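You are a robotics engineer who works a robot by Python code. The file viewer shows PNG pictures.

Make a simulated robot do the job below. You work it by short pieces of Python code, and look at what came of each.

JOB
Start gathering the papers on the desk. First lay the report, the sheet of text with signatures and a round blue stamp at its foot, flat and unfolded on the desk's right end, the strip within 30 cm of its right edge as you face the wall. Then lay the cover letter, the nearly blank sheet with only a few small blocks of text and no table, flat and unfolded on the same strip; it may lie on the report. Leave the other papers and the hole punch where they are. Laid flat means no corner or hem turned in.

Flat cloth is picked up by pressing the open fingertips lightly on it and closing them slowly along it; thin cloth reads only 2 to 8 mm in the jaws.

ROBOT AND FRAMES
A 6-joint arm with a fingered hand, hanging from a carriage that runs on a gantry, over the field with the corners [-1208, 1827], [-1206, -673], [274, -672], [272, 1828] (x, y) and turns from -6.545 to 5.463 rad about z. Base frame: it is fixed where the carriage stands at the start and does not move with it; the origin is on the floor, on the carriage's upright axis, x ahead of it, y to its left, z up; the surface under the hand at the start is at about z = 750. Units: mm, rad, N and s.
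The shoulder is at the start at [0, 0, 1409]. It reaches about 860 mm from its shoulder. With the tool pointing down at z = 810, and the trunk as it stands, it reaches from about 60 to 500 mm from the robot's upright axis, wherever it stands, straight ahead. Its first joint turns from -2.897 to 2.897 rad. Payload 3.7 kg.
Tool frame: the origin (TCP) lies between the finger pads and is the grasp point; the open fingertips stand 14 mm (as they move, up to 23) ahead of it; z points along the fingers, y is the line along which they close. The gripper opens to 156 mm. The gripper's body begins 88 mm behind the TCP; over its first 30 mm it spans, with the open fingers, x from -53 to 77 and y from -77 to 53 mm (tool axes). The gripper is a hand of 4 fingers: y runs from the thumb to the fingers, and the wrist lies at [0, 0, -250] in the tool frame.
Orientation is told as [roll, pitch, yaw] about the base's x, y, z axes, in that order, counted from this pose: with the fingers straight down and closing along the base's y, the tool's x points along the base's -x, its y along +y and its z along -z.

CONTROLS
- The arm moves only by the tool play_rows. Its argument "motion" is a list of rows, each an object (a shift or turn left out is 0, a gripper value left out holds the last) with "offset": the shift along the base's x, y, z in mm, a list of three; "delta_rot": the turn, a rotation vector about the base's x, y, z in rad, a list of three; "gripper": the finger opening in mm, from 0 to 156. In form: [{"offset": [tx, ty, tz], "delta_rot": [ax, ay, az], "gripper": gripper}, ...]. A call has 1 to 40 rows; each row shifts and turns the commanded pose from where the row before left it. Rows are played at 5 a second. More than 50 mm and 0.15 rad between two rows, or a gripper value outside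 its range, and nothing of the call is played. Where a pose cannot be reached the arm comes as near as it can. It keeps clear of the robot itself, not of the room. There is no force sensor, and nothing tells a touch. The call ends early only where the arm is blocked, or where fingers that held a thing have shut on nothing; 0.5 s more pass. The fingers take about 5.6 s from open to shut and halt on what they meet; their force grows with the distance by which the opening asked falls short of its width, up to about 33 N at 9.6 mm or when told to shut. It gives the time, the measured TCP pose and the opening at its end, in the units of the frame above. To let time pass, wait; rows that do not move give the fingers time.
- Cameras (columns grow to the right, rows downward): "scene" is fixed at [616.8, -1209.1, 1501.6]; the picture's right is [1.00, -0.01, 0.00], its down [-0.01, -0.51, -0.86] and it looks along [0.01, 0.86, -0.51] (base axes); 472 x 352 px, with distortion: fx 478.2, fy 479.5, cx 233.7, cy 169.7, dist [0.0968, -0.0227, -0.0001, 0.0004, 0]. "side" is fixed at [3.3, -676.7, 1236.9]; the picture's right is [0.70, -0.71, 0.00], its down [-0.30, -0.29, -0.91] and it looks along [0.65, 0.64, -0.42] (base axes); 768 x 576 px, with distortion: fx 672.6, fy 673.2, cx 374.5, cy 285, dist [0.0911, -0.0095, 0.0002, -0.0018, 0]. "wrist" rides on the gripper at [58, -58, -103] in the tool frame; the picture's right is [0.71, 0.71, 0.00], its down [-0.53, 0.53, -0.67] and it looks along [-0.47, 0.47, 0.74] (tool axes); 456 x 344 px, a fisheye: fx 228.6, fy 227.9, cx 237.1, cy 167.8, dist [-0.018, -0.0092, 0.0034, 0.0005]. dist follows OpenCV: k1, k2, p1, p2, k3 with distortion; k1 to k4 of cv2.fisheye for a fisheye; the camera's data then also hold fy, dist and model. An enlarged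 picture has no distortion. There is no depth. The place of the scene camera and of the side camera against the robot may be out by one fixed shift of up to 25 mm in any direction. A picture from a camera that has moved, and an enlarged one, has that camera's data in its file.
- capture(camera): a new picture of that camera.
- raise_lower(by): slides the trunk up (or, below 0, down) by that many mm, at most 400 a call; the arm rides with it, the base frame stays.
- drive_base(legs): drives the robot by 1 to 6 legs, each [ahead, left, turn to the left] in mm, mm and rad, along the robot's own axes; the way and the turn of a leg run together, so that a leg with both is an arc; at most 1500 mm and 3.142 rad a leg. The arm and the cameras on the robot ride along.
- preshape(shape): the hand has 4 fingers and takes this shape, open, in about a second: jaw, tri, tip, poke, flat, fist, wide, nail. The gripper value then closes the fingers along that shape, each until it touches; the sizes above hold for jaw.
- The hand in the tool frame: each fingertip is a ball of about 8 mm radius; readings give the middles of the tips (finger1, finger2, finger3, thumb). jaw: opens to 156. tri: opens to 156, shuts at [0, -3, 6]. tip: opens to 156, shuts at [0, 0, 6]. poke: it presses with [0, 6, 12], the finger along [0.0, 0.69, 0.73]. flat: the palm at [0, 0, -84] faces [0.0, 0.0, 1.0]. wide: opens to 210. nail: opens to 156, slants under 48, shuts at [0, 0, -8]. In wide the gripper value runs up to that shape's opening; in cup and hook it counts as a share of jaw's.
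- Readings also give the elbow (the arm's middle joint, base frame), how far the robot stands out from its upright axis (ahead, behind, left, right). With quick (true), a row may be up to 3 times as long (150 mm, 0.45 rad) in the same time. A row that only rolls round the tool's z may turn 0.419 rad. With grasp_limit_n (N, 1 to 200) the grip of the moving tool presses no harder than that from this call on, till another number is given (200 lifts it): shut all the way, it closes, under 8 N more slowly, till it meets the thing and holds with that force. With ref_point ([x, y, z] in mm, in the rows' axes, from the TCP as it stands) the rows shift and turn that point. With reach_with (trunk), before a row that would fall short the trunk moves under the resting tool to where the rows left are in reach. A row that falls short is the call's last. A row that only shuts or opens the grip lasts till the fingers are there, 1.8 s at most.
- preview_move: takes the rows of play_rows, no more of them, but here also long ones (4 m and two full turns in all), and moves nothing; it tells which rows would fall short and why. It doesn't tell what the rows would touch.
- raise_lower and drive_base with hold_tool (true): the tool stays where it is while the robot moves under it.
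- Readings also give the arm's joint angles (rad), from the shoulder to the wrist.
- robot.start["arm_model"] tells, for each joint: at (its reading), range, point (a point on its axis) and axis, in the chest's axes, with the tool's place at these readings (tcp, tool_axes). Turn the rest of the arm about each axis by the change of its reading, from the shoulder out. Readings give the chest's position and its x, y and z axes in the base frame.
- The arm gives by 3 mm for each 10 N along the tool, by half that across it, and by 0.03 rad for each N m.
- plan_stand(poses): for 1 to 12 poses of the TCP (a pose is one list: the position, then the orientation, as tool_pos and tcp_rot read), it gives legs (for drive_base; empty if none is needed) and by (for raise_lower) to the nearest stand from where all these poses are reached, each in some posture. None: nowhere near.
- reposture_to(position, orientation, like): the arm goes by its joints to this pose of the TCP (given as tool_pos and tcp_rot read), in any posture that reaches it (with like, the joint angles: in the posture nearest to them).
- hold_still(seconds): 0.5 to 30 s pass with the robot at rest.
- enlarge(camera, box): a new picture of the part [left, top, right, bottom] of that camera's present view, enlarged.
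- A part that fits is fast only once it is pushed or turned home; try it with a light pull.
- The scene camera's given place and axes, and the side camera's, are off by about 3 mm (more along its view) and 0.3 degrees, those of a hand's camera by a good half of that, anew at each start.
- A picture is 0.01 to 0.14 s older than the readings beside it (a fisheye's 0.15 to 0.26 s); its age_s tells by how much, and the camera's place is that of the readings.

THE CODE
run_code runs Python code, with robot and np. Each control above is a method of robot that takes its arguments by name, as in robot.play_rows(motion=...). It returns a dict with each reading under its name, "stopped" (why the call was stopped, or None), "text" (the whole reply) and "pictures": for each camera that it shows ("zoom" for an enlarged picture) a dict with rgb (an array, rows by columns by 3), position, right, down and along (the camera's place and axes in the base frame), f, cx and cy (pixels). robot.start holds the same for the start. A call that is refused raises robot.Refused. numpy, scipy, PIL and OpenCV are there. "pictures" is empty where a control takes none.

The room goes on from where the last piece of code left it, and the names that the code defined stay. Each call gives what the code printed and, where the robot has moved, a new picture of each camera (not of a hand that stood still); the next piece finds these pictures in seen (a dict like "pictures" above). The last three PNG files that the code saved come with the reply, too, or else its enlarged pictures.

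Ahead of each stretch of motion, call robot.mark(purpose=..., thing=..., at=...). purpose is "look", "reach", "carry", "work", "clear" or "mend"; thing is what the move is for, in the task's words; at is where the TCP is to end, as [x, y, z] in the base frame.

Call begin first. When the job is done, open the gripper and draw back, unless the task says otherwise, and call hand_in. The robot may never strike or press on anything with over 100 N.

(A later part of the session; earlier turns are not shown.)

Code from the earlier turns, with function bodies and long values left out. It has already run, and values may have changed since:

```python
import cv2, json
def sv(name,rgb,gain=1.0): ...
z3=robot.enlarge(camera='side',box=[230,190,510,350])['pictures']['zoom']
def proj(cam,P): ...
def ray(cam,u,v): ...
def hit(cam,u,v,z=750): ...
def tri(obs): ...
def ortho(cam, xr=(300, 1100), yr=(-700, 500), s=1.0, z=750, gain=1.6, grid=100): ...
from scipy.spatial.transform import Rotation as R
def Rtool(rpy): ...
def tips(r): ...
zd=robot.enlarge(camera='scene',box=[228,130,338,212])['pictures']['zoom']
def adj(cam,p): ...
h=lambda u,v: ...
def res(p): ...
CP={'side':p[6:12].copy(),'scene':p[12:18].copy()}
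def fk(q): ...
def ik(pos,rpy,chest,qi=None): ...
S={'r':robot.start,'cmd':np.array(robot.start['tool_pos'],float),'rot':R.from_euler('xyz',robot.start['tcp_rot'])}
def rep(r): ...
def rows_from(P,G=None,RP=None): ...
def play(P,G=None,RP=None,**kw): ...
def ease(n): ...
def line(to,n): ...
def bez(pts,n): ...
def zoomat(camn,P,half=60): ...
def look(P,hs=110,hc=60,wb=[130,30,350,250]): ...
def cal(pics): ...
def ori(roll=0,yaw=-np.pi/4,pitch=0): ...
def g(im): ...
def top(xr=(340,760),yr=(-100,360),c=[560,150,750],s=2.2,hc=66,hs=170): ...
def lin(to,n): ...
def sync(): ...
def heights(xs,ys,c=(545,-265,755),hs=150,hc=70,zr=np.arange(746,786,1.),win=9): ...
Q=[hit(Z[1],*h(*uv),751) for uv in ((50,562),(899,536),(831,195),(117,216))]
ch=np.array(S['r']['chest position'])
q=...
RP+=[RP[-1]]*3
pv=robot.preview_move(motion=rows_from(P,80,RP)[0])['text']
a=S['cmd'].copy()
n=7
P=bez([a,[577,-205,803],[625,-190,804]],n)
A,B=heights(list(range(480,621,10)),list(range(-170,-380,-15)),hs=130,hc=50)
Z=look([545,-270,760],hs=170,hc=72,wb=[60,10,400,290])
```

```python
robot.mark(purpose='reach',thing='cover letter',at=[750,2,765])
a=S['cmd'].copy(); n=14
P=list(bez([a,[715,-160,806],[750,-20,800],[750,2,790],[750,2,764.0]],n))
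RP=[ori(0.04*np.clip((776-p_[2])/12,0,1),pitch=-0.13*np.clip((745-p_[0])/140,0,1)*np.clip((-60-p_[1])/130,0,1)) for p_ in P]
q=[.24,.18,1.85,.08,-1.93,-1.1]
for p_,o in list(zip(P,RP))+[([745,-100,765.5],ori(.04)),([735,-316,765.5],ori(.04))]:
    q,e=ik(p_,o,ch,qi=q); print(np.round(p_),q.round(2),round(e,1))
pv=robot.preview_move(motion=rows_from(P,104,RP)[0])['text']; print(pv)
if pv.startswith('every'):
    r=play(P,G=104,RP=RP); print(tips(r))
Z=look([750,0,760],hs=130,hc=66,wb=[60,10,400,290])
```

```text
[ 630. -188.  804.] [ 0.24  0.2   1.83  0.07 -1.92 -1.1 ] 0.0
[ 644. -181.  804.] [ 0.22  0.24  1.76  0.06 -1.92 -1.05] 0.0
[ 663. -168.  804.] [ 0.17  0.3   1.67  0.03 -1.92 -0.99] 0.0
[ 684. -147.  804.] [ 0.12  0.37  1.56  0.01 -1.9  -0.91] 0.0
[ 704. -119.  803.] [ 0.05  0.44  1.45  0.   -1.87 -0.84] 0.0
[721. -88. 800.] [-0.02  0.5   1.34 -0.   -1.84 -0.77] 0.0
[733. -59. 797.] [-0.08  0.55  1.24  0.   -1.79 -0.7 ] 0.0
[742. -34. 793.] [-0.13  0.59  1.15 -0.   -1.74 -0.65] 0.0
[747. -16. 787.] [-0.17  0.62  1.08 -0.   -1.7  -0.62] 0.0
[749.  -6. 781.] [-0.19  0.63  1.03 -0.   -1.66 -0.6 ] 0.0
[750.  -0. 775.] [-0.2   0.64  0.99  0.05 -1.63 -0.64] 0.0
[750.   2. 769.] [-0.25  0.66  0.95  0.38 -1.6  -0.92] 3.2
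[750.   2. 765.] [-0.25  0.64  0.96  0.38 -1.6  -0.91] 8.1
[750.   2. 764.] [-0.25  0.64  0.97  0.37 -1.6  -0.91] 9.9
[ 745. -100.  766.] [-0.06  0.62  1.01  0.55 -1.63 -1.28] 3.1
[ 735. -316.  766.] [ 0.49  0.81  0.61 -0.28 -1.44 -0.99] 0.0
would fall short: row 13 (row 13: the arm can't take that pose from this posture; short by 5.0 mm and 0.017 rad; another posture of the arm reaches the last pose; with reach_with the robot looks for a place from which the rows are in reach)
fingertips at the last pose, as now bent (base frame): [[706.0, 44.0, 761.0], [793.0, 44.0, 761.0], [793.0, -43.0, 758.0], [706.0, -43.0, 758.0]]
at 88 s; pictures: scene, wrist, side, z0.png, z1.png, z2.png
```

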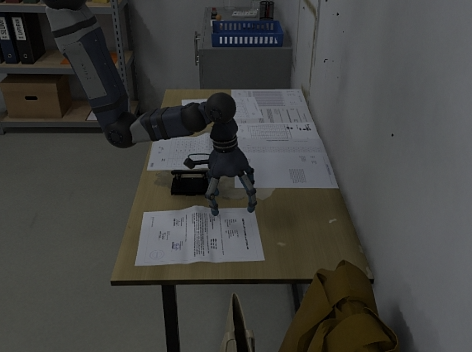

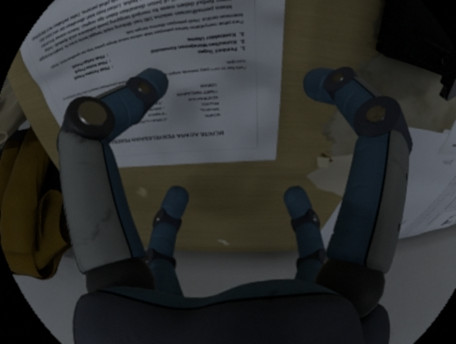

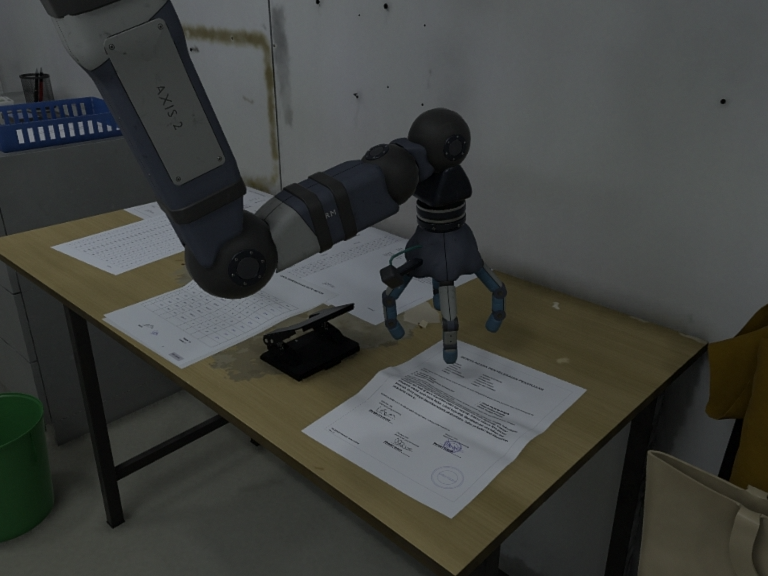

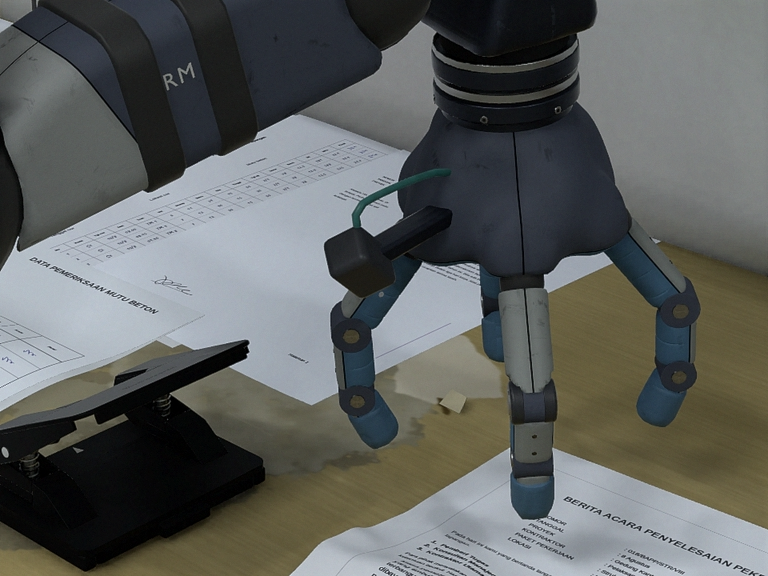

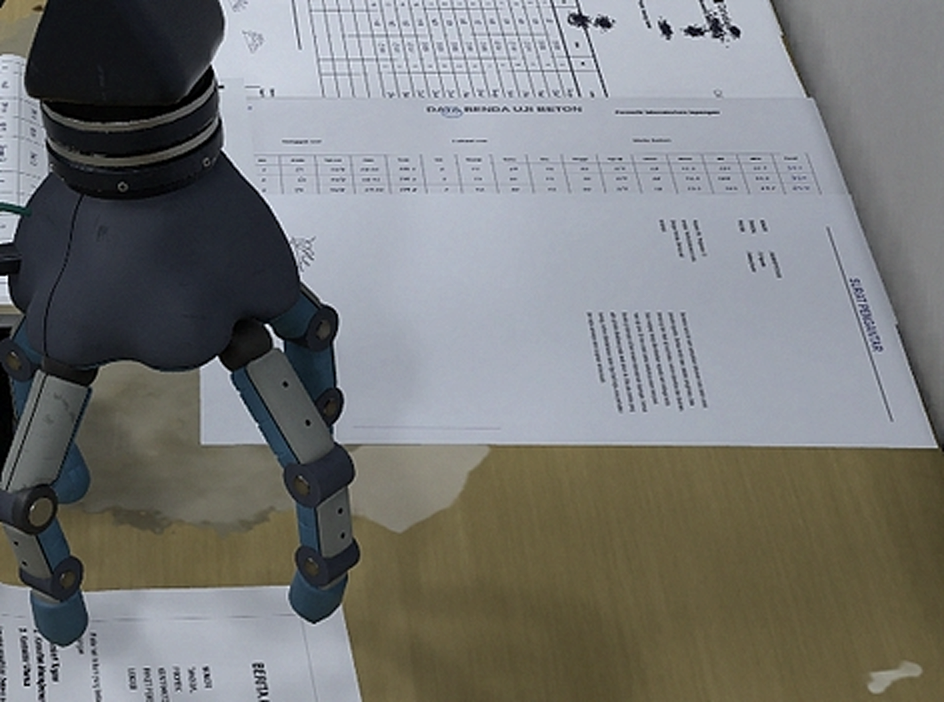

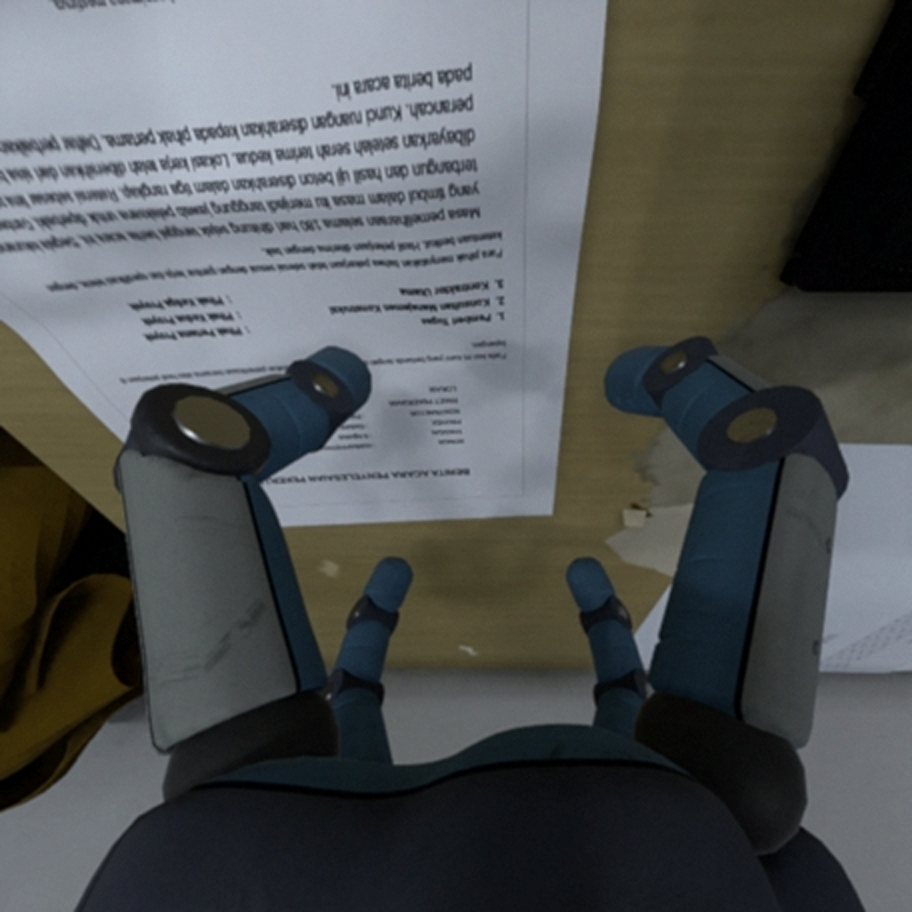

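```python
robot.mark(purpose='reach',thing='cover letter',at=[742,-9,764])
a=S['cmd'].copy(); n=13
P=list(bez([a,[712,-160,806],[742,-30,800],[742,-9,790],[742,-9,762.8]],n))
RP=[ori(0,pitch=-0.13*np.clip((745-p_[0])/140,0,1)*np.clip((-60-p_[1])/130,0,1)) for p_ in P]
pv=robot.preview_move(motion=rows_from(P+[np.array([742-15*t,-9-318*t,762.8]) for t in np.linspace(0,1,16)],70,RP+[ori(0)]*16)[0])['text']; print(pv)
if pv.startswith('every'):
    r=play(P,G=70,RP=RP); print(tips(r))
    if 0.7<r['tool_pos'][2]-S['cmd'][2]<4:
        robot.mark(purpose='carry',thing='cover letter',at=[730,-325,764])
        r=play(line([736,-122,762.8],12)); print(tips(r))
Z=look([700,-100,760],hs=170,hc=80,wb=[60,10,400,290])
```

```text
every row is in reach
fingertips at the last pose, as now bent (base frame): [[683.0, -285.0, 758.0], [770.0, -285.0, 758.0], [770.0, -372.0, 758.0], [683.0, -372.0, 758.0]]
t 91.3 stopped None pos [741.8, -8.9, 764.7] rot [0.0, -0.003, -0.784] w 69.9 cmd [742.   -9.  762.8]
  tips [[42.1, 0.4, 6.7], [-0.6, 42.0, 6.5], [-42.4, -0.3, 6.2], [0.7, -42.8, 6.6]] chest [260.7, -97.4, 1294.7] q [-0.187, 0.604, 0.0, 1.028, -0.005, -1.628, -0.6]
[[712.286  21.096 757.874]
 [771.896  20.403 758.202]
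 [771.624 -39.065 758.627]
 [711.097 -38.726 758.098]]
t 94.2 stopped None pos [736.5, -120.9, 766.1] rot [0.001, 0.003, -0.787] w 70.2 cmd [ 736.  -122.   762.8]
  tips [[43.4, 0.2, 6.4], [-0.1, 42.5, 6.0], [-42.4, -0.3, 6.2], [0.7, -42.8, 6.6]] chest [260.7, -97.2, 1294.6] q [0.044, 0.555, 0.0, 1.115, 0.016, -1.67, -0.85]
[[ 705.994  -90.003  759.83 ]
 [ 766.662  -90.95   760.142]
 [ 766.212 -151.123  759.773]
 [ 705.684 -150.601  759.459]]
at 94 s; pictures: scene, wrist, side, z0.png, z1.png, z2.png
```

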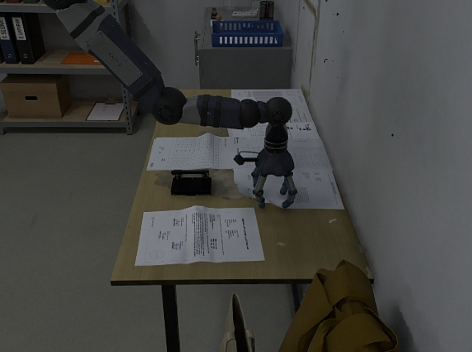

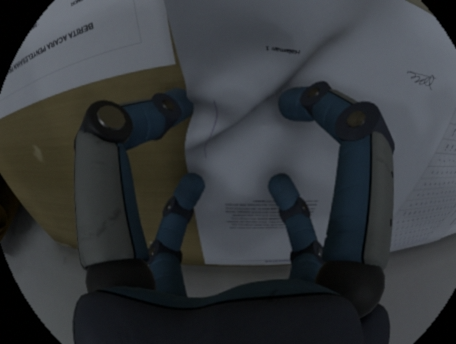

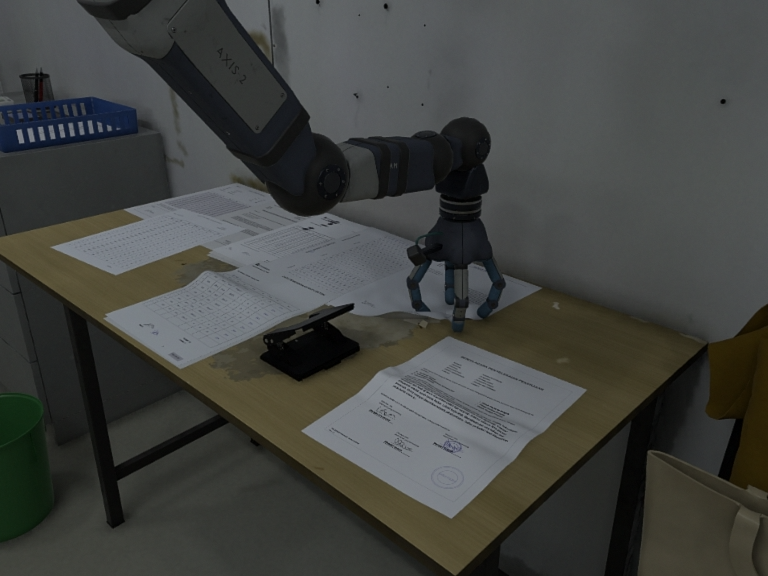

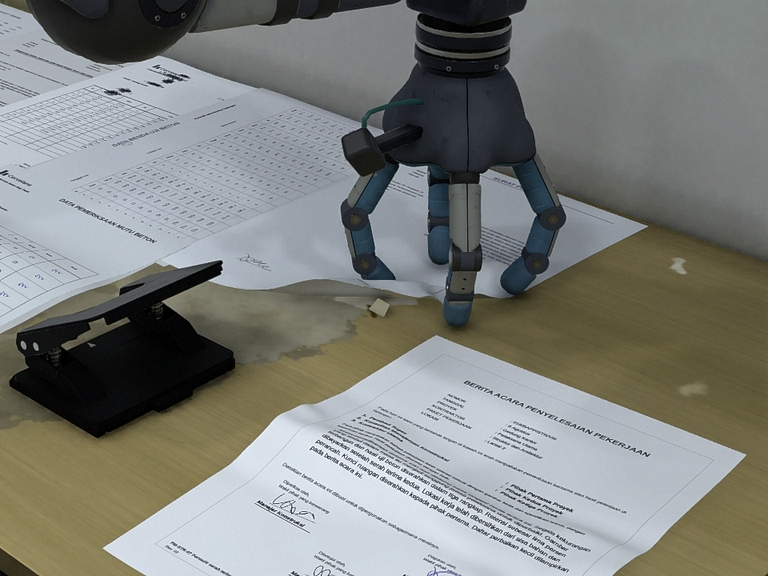

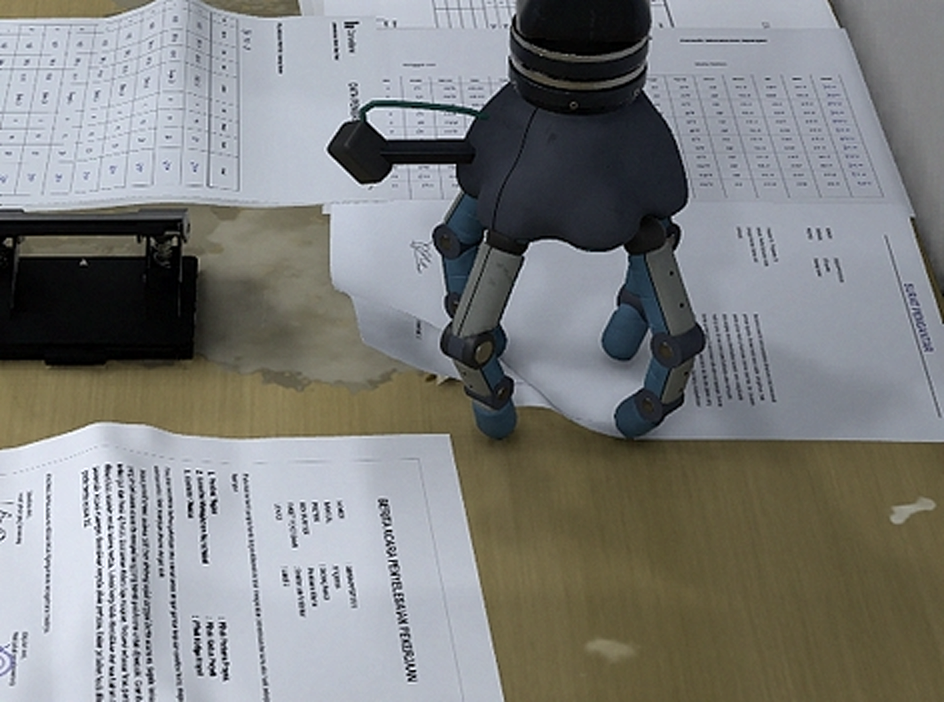

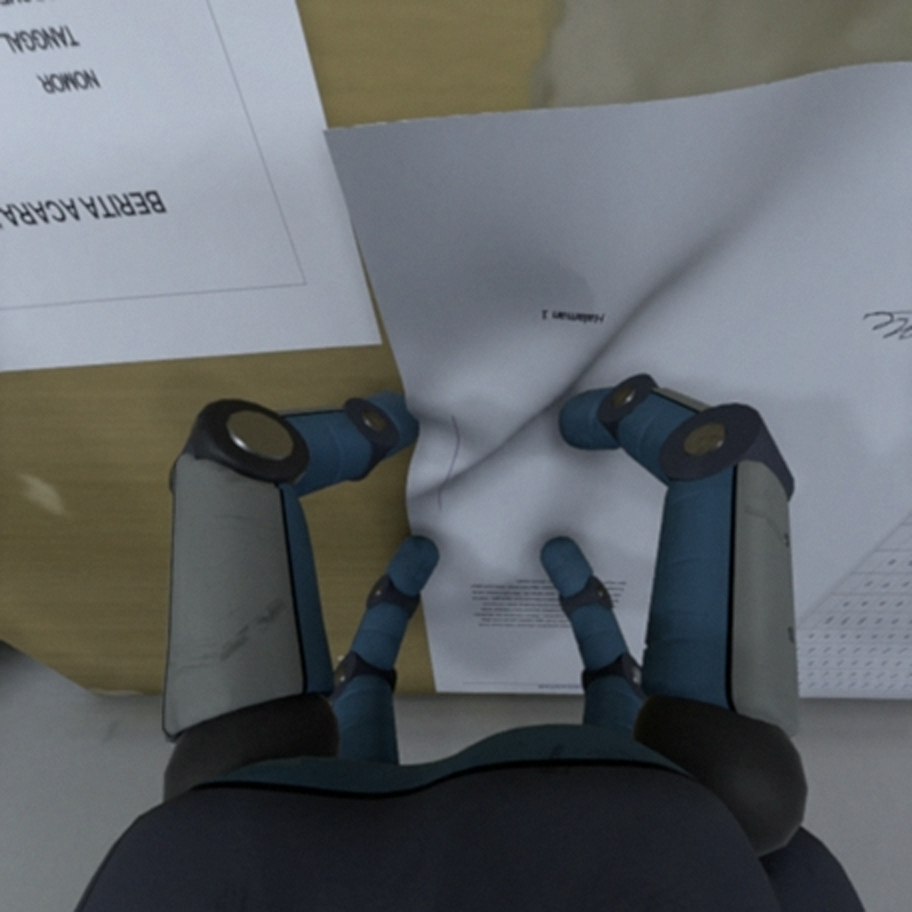

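```python
A=zoomat('side',[695,-95,760],60); sv('z0.png',A['rgb'],2.0)
B=zoomat('scene',[700,-100,760],36); sv('z1.png',cv2.resize(np.asarray(B['rgb']),None,fx=2,fy=2,interpolation=cv2.INTER_CUBIC),1.9)
C=robot.enlarge(camera='wrist',box=[150,70,290,210])['pictures']['zoom']; sv('z2.png',cv2.resize(np.asarray(C['rgb']),None,fx=2,fy=2,interpolation=cv2.INTER_CUBIC),2)
```

```text
at 94 s; pictures: z0.png, z1.png, z2.png
```

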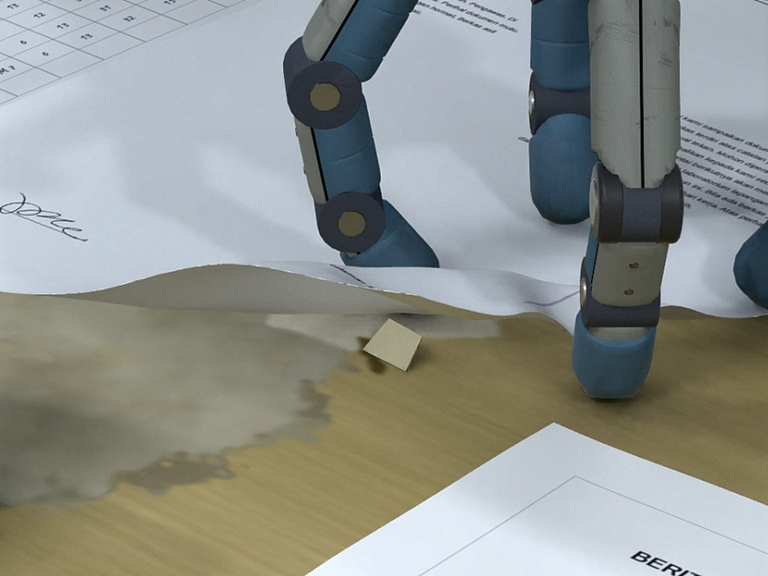

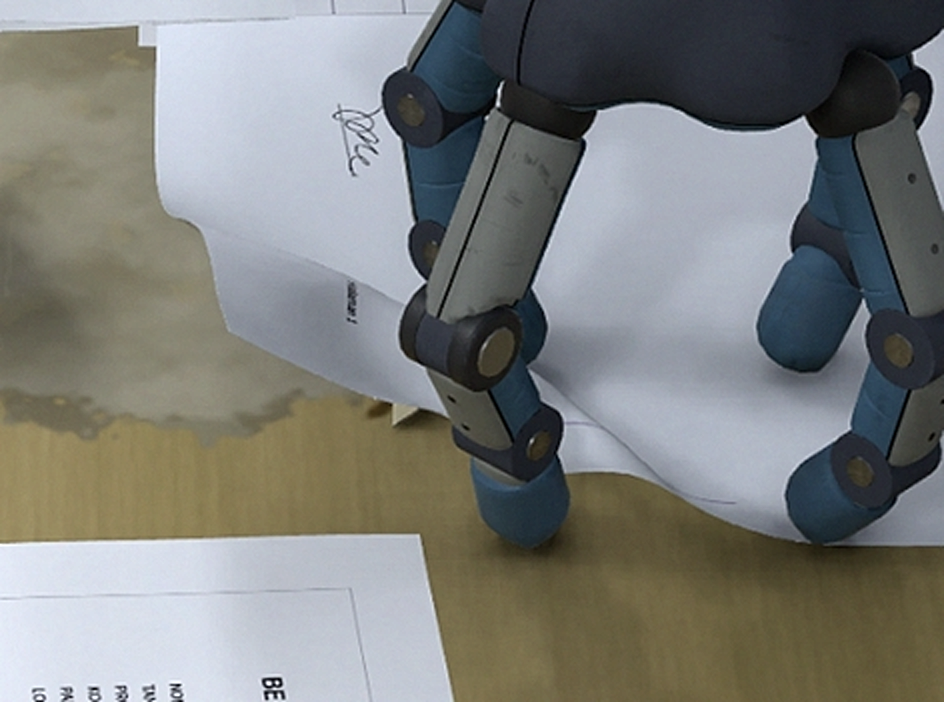

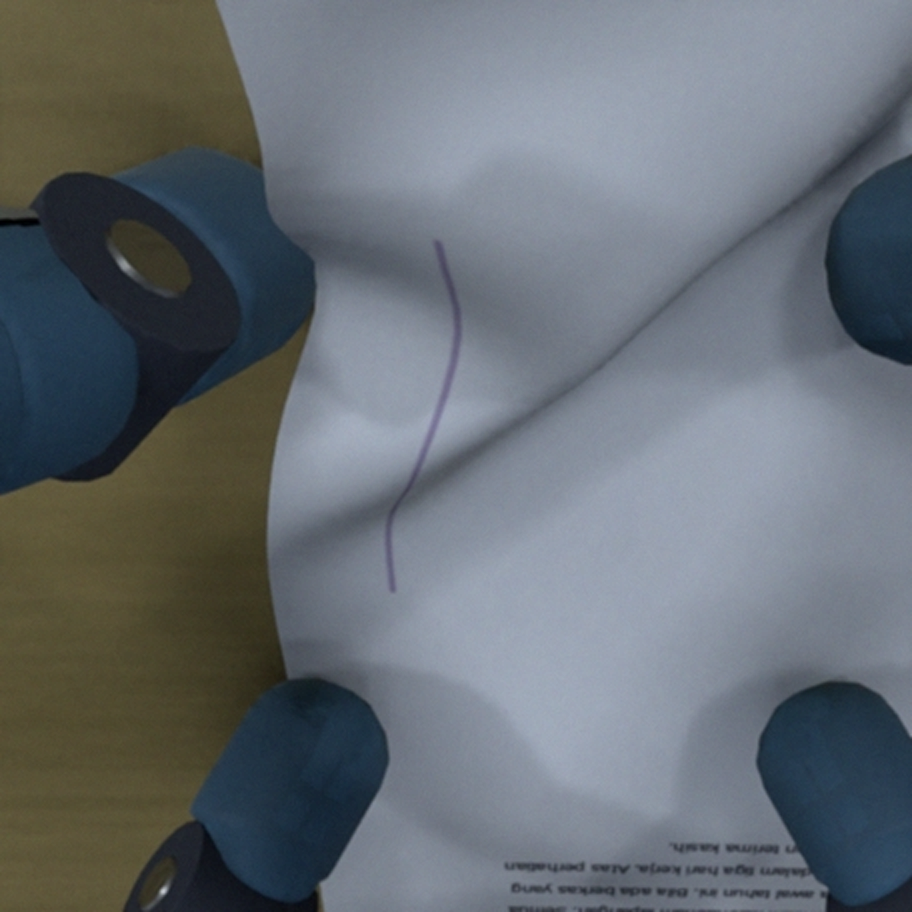

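```python
print('corner',tri([(Z[2],*h(324,130)),(B,*h(228,330))]))
print('flap',tri([(A,407,371),(B,*h(394,426))]),tri([(adj(z3,CP['side']),529,425),(adj(zd,CP['scene']),*h(210,567))]))
r=play(line([735,-178,762.4],8)); print(tips(r))
Z=look([720,-130,760],hs=150,hc=80,wb=[60,10,400,290])
```

```text
corner (array([ 646.965, -143.653,  795.565]), [0.9930115377610468, 0.9930115377611041])
flap (array([ 682.266, -112.946,  750.91 ]), [0.17705439266398362, 0.17705439266399248]) (array([ 683.154, -107.561,  759.769]), [1.987469320024494, 1.9874693200247306])
t 96.3 stopped None pos [736.2, -179.2, 767.2] rot [0.001, 0.0, -0.784] w 70.0 cmd [ 735.  -178.   762.4]
  tips [[42.4, -1.2, 6.1], [-0.1, 42.5, 6.0], [-42.4, -0.3, 6.2], [0.7, -42.8, 6.6]] chest [260.8, -97.2, 1294.6] q [0.164, 0.576, 0.0, 1.079, 0.009, -1.653, -0.963]
[[ 705.334 -150.106  761.099]
 [ 766.285 -149.172  761.243]
 [ 766.016 -209.347  761.   ]
 [ 705.487 -209.007  760.557]]
at 97 s; pictures: scene, wrist, side, z0.png, z1.png, z2.png
```

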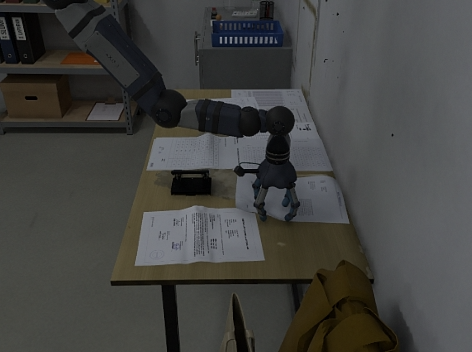

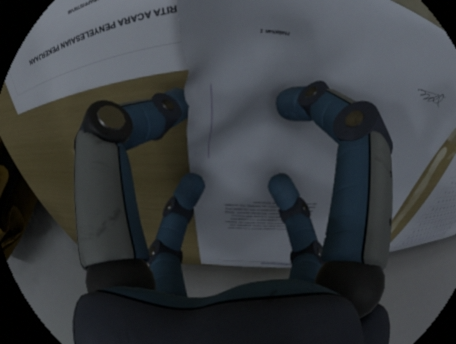

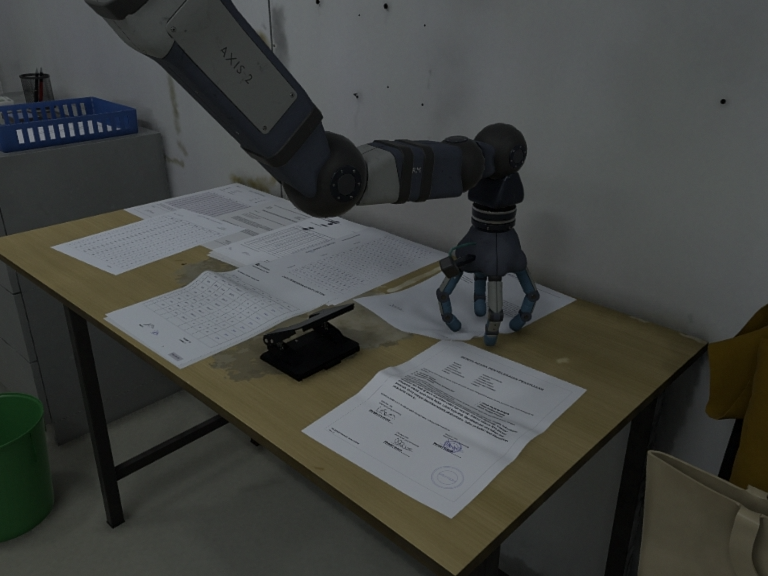

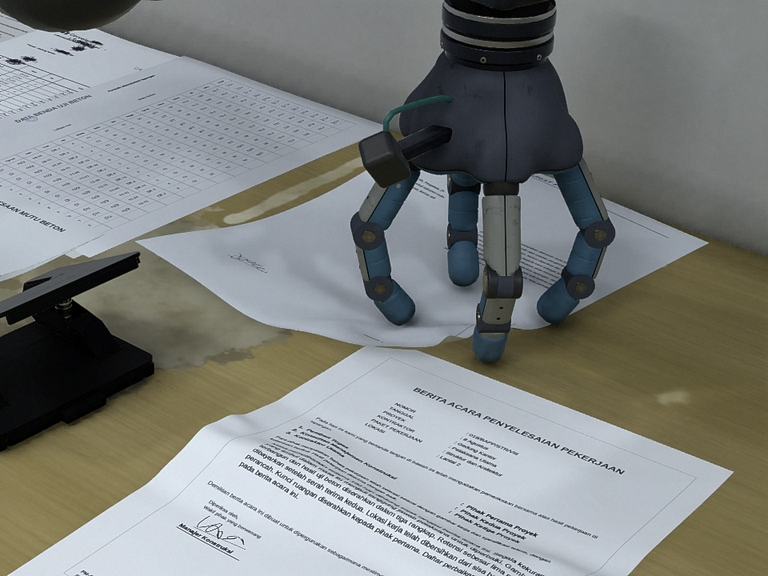

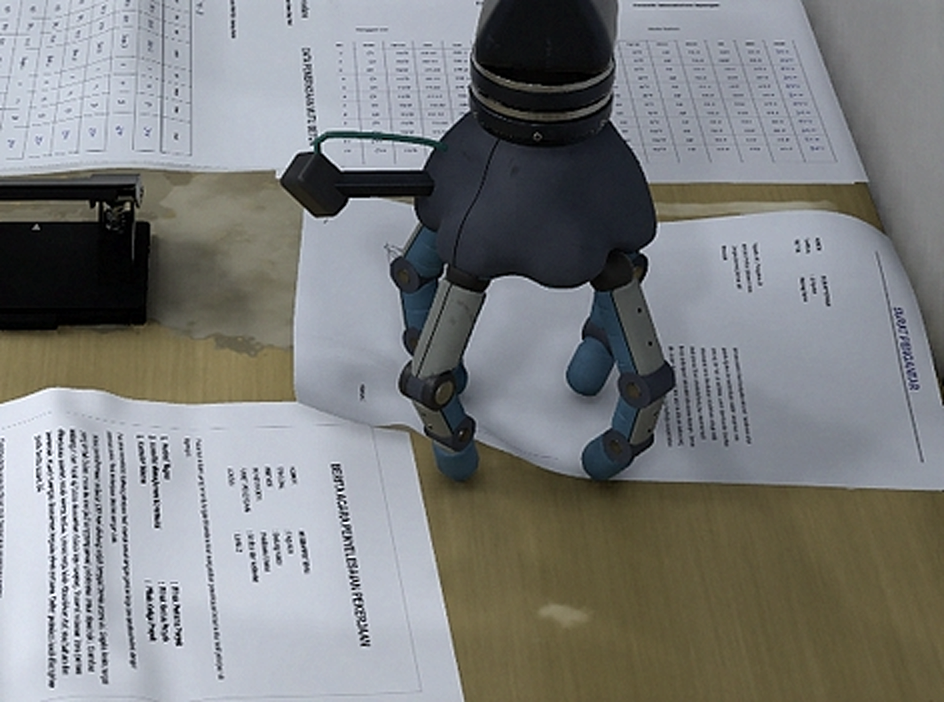

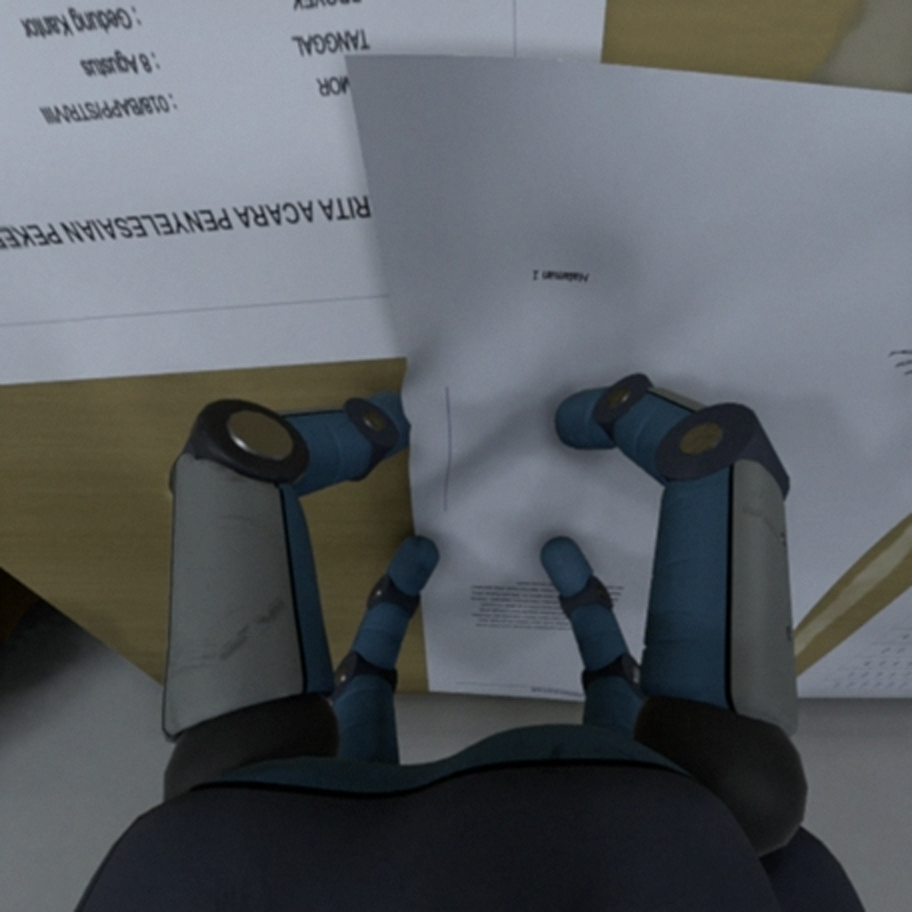

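```python
A=zoomat('side',[695,-120,760],64); sv('z0.png',A['rgb'],2.0)
B=zoomat('scene',[780,-100,755],64); sv('z1.png',ortho(B,(590,970),(-290,110),s=2.4,z=751,gain=1.8,grid=50))
A2=zoomat('side',[880,-30,760],70); sv('z2.png',A2['rgb'],2.0)
print('corner',tri([(Z[2],*h(345,55)),(Z[1],*h(296,402))]))
print('far foot',tri([(Z[0],135,241),(Z[1],*h(305,197))]))
print('near head',hit(Z[0],709,243,751))
```

```text
corner (array([ 637.249, -200.818,  783.804]), [1.3724674930133978, 1.3724674930132053])
far foot (array([644.929,   3.148, 768.391]), [3.220068626291065, 3.220068626291145])
near head [ 925.281 -224.64   751.   ]
at 97 s; pictures: z0.png, z1.png, z2.png
```

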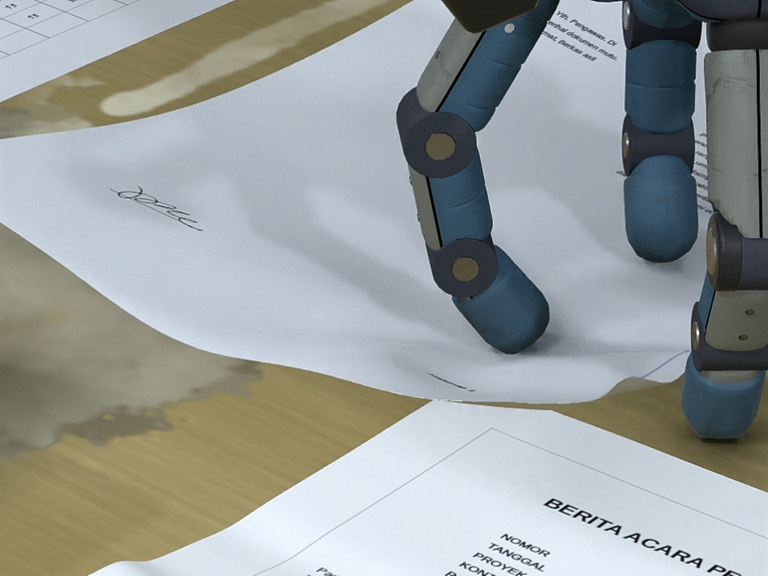

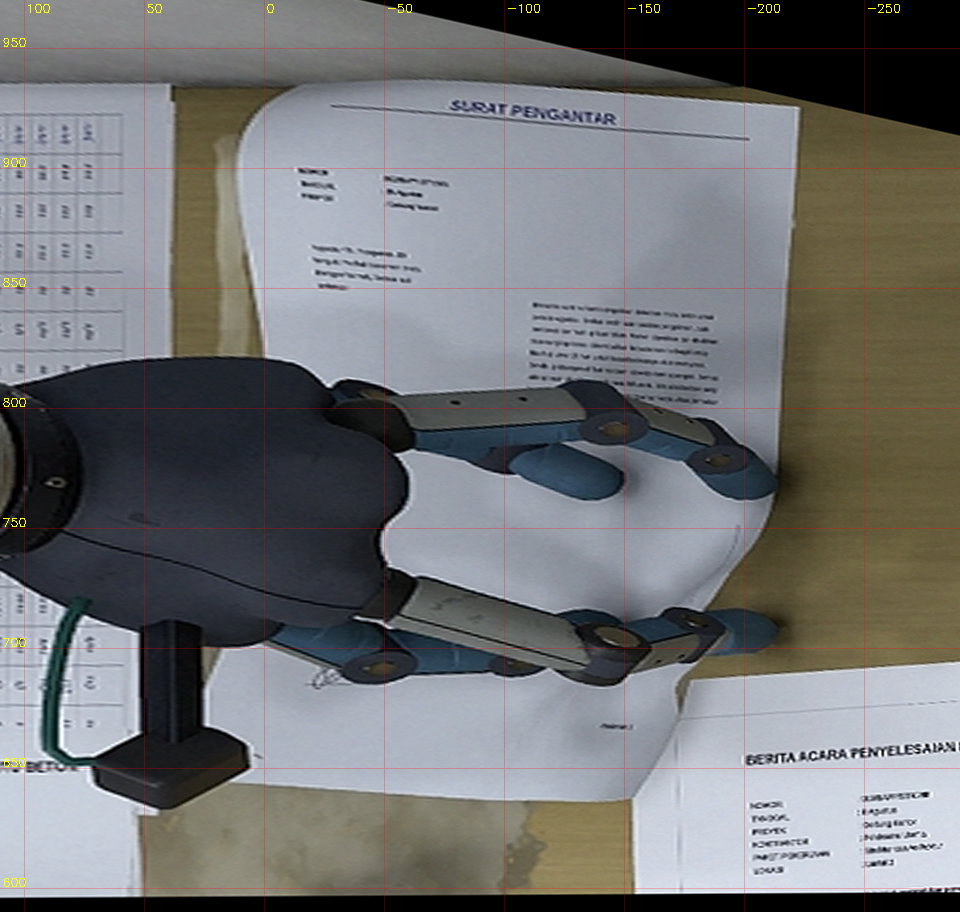

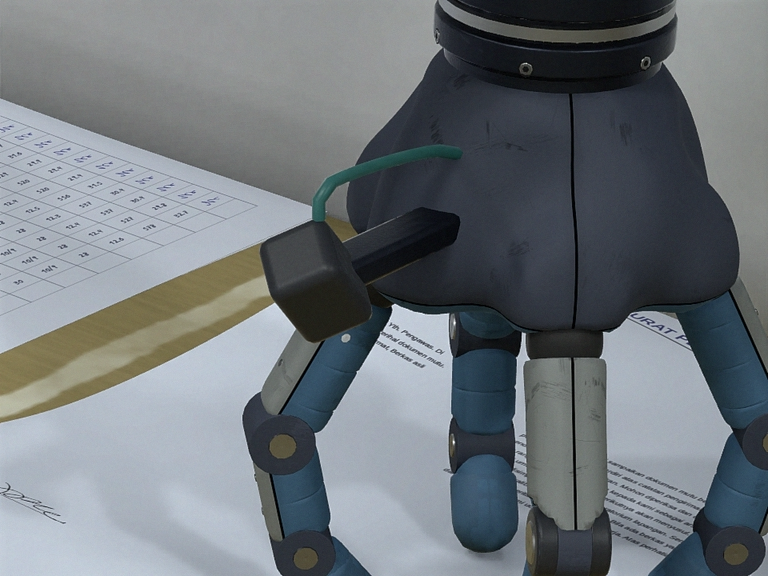

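```python
robot.mark(purpose='mend',thing='cover letter',at=[785,-120,764])
a=S['cmd'].copy(); n=9
P=bez([a,[735,-182,800],[770,-170,802],[783,-128,795]],n)
r=play(P,G=[70,70,76,86,86,86,70,60,60]); print(tips(r))
Z=look([740,-130,760],hs=150,hc=70,wb=[60,10,400,290])
```

```text
t 98.9 stopped None pos [781.7, -131.1, 797.8] rot [-0.002, -0.002, -0.786] w 61.5 cmd [ 783. -128.  795.]
  tips [[38.1, -0.2, 5.9], [-0.1, 38.1, 5.5], [-37.6, 0.7, 5.9], [0.3, -38.0, 6.0]] chest [260.5, -97.5, 1294.6] q [0.058, 0.744, 0.0, 0.881, -0.007, -1.623, -0.841]
[[ 754.634 -104.301  791.824]
 [ 808.728 -104.262  792.224]
 [ 808.766 -157.225  791.974]
 [ 754.602 -157.758  791.875]]
at 99 s; pictures: scene, wrist, side, z0.png, z1.png, z2.png
```

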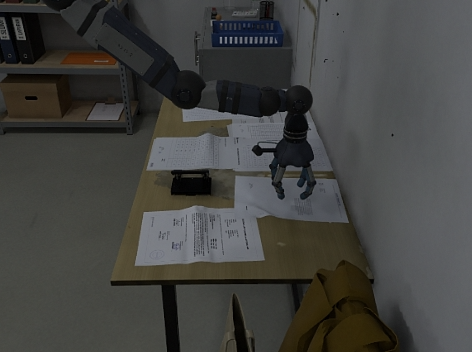

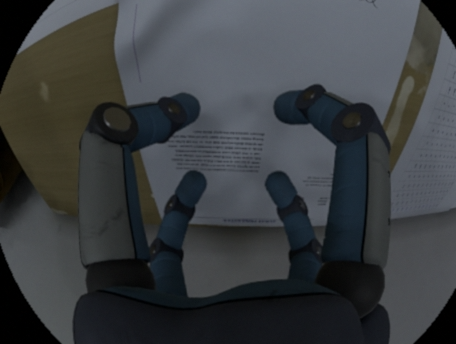

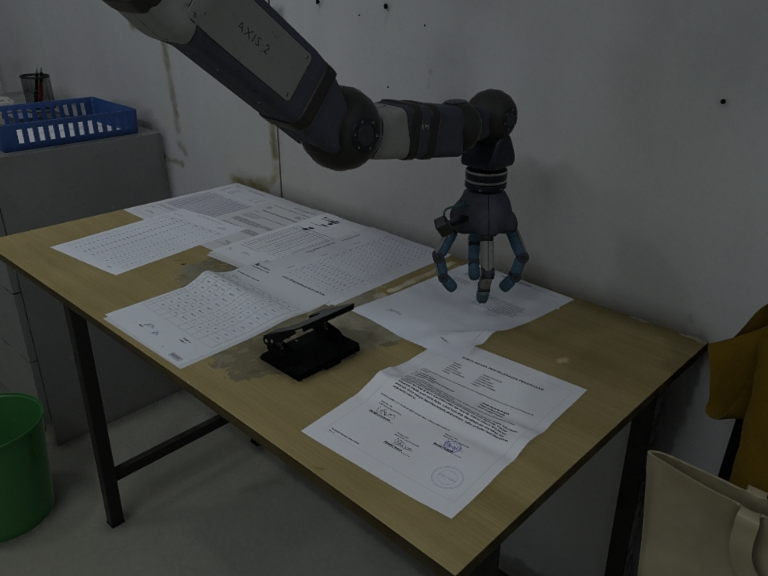

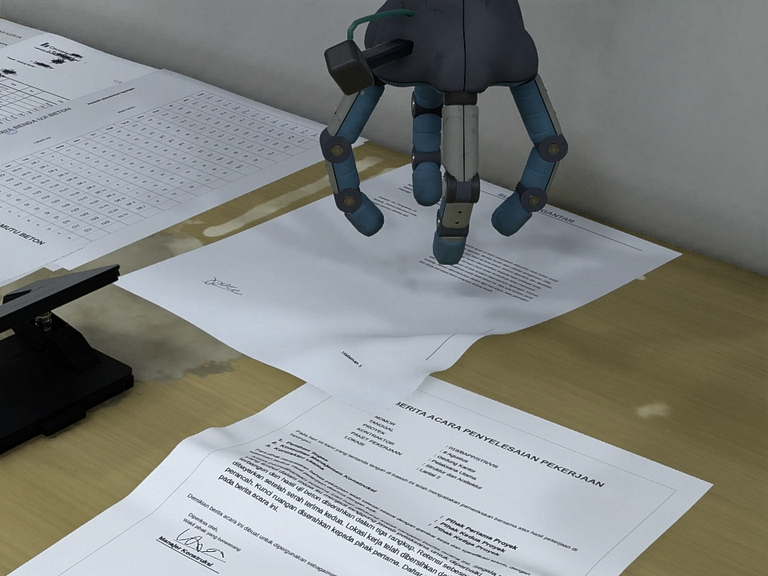

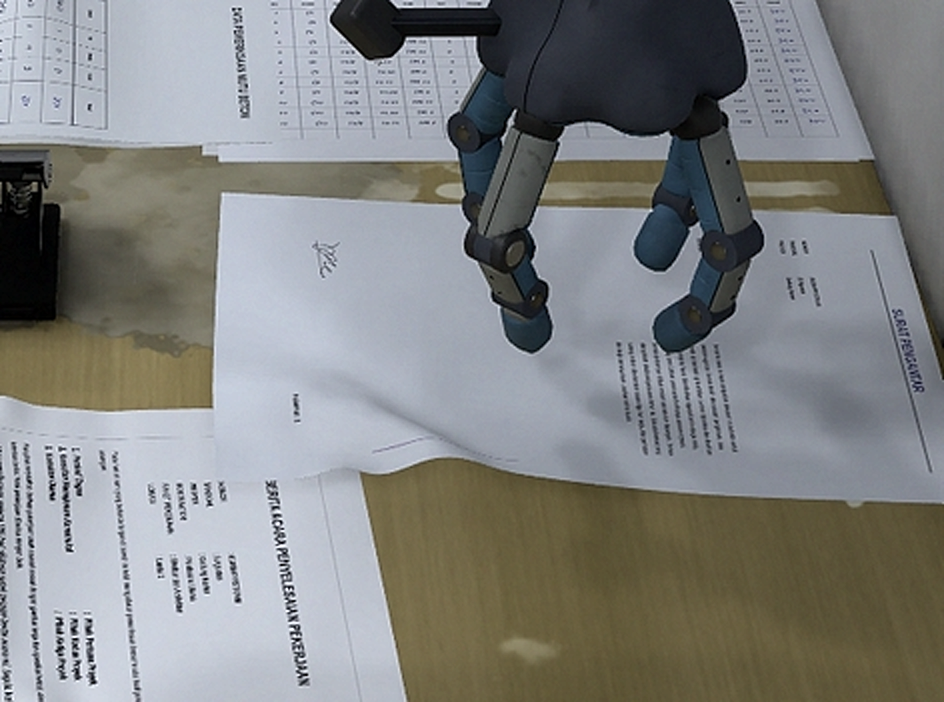

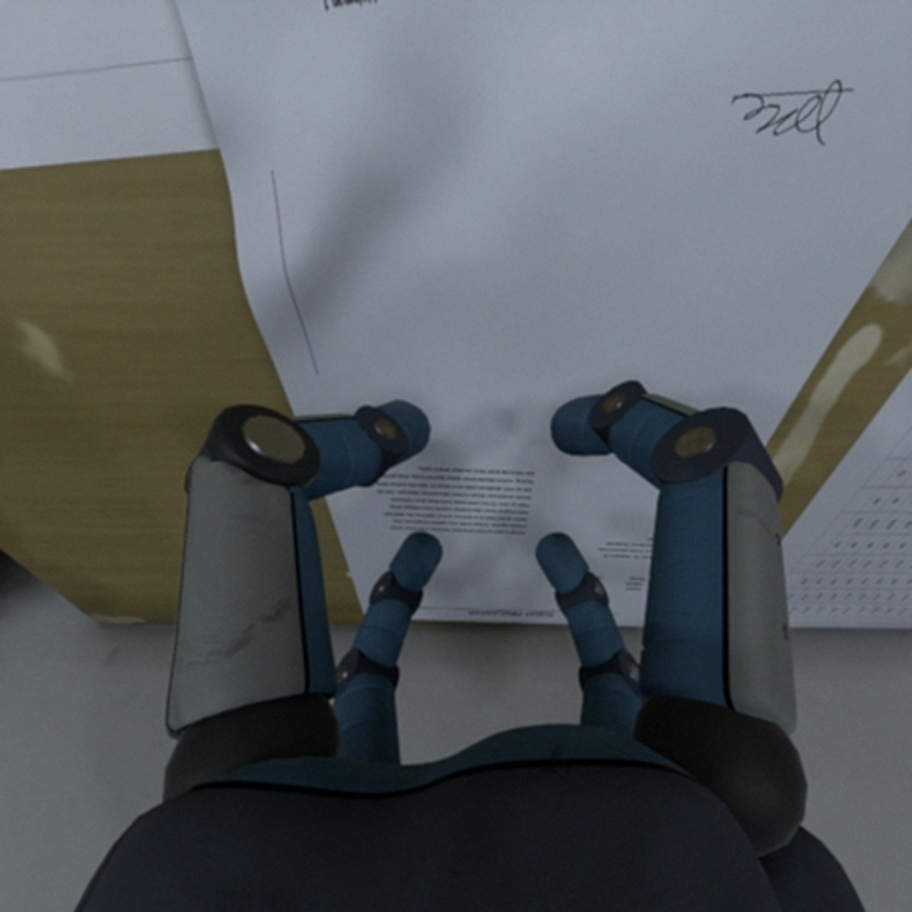

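```python
Q=np.array([hit(Z[1],*h(216,480),752),hit(Z[0],683,253,751),hit(Z[1],*h(895,215),751),hit(Z[1],*h(222,193),751)]); print(Q.round(),Q.mean(0))
ang=np.arctan2(*(Q[2]-Q[3])[[1,0]]); print(ang)
g0=np.array([783,-128.]); Rz=R.from_rotvec([0,0,-ang]).as_matrix()[:2,:2]
g1=np.array([760,-268])+Rz@(g0-Q.mean(0)[:2]); print(g1,ik([*g1,763],ori(0,-np.pi/4-ang),ch))
r=play(line([783,-128,763],6)); print(tips(r))
if 0.5<r['tool_pos'][2]-763<5:
    robot.mark(purpose='carry',thing='cover letter',at=[float(g1[0]),float(g1[1]),764])
    n=17; e=ease(n); f=1-(1-e)**3
    P=np.c_[g0[0]+(g1[0]-g0[0])*f,g0[1]+(g1[1]-g0[1])*e,np.full(n,763.)]
    r=play(P,RP=[ori(0,-np.pi/4-ang*t) for t in f]); print(tips(r))
Z=look([680,-240,760],hs=200,hc=115,wb=[60,10,400,290])
```

```text
[[ 632. -203.  752.]
 [ 926. -220.  751.]
 [ 935.   -9.  751.]
 [ 639.   11.  751.]] [ 783.12  -105.252  751.25 ]
-0.0694293568619153
[ 761.458 -290.701] (array([ 0.368,  0.897,  0.435,  0.   , -1.332, -1.223]), np.float64(3.9781044510541945e-13))
t 100.5 stopped None pos [783.2, -128.9, 765.2] rot [0.002, 0.001, -0.784] w 60.7 cmd [ 783. -128.  763.]
  tips [[37.7, 0.3, 7.1], [0.3, 37.9, 7.3], [-38.5, 0.7, 6.6], [0.3, -38.0, 6.0]] chest [260.6, -97.3, 1294.7] q [0.054, 0.773, 0.0, 0.703, -0.002, -1.477, -0.843]
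[[ 756.722 -102.052  758.138]
 [ 809.755 -101.836  757.976]
 [ 810.961 -155.576  758.563]
 [ 756.159 -155.583  759.124]]
t 104.3 stopped None pos [763.1, -293.0, 764.8] rot [0.001, -0.003, -0.718] w 59.7 cmd [ 761.5 -290.7  763. ]
  tips [[38.2, -0.6, 5.5], [0.0, 37.9, 6.3], [-37.3, 0.7, 5.3], [0.3, -38.0, 6.0]] chest [260.8, -97.4, 1294.6] q [0.365, 0.897, 0.0, 0.443, 0.002, -1.34, -1.222]
[[ 733.952 -268.328  759.185]
 [ 788.052 -264.464  758.538]
 [ 791.667 -317.018  759.613]
 [ 737.892 -321.429  758.761]]
at 104 s; pictures: scene, wrist, side, z0.png, z1.png, z2.png
```

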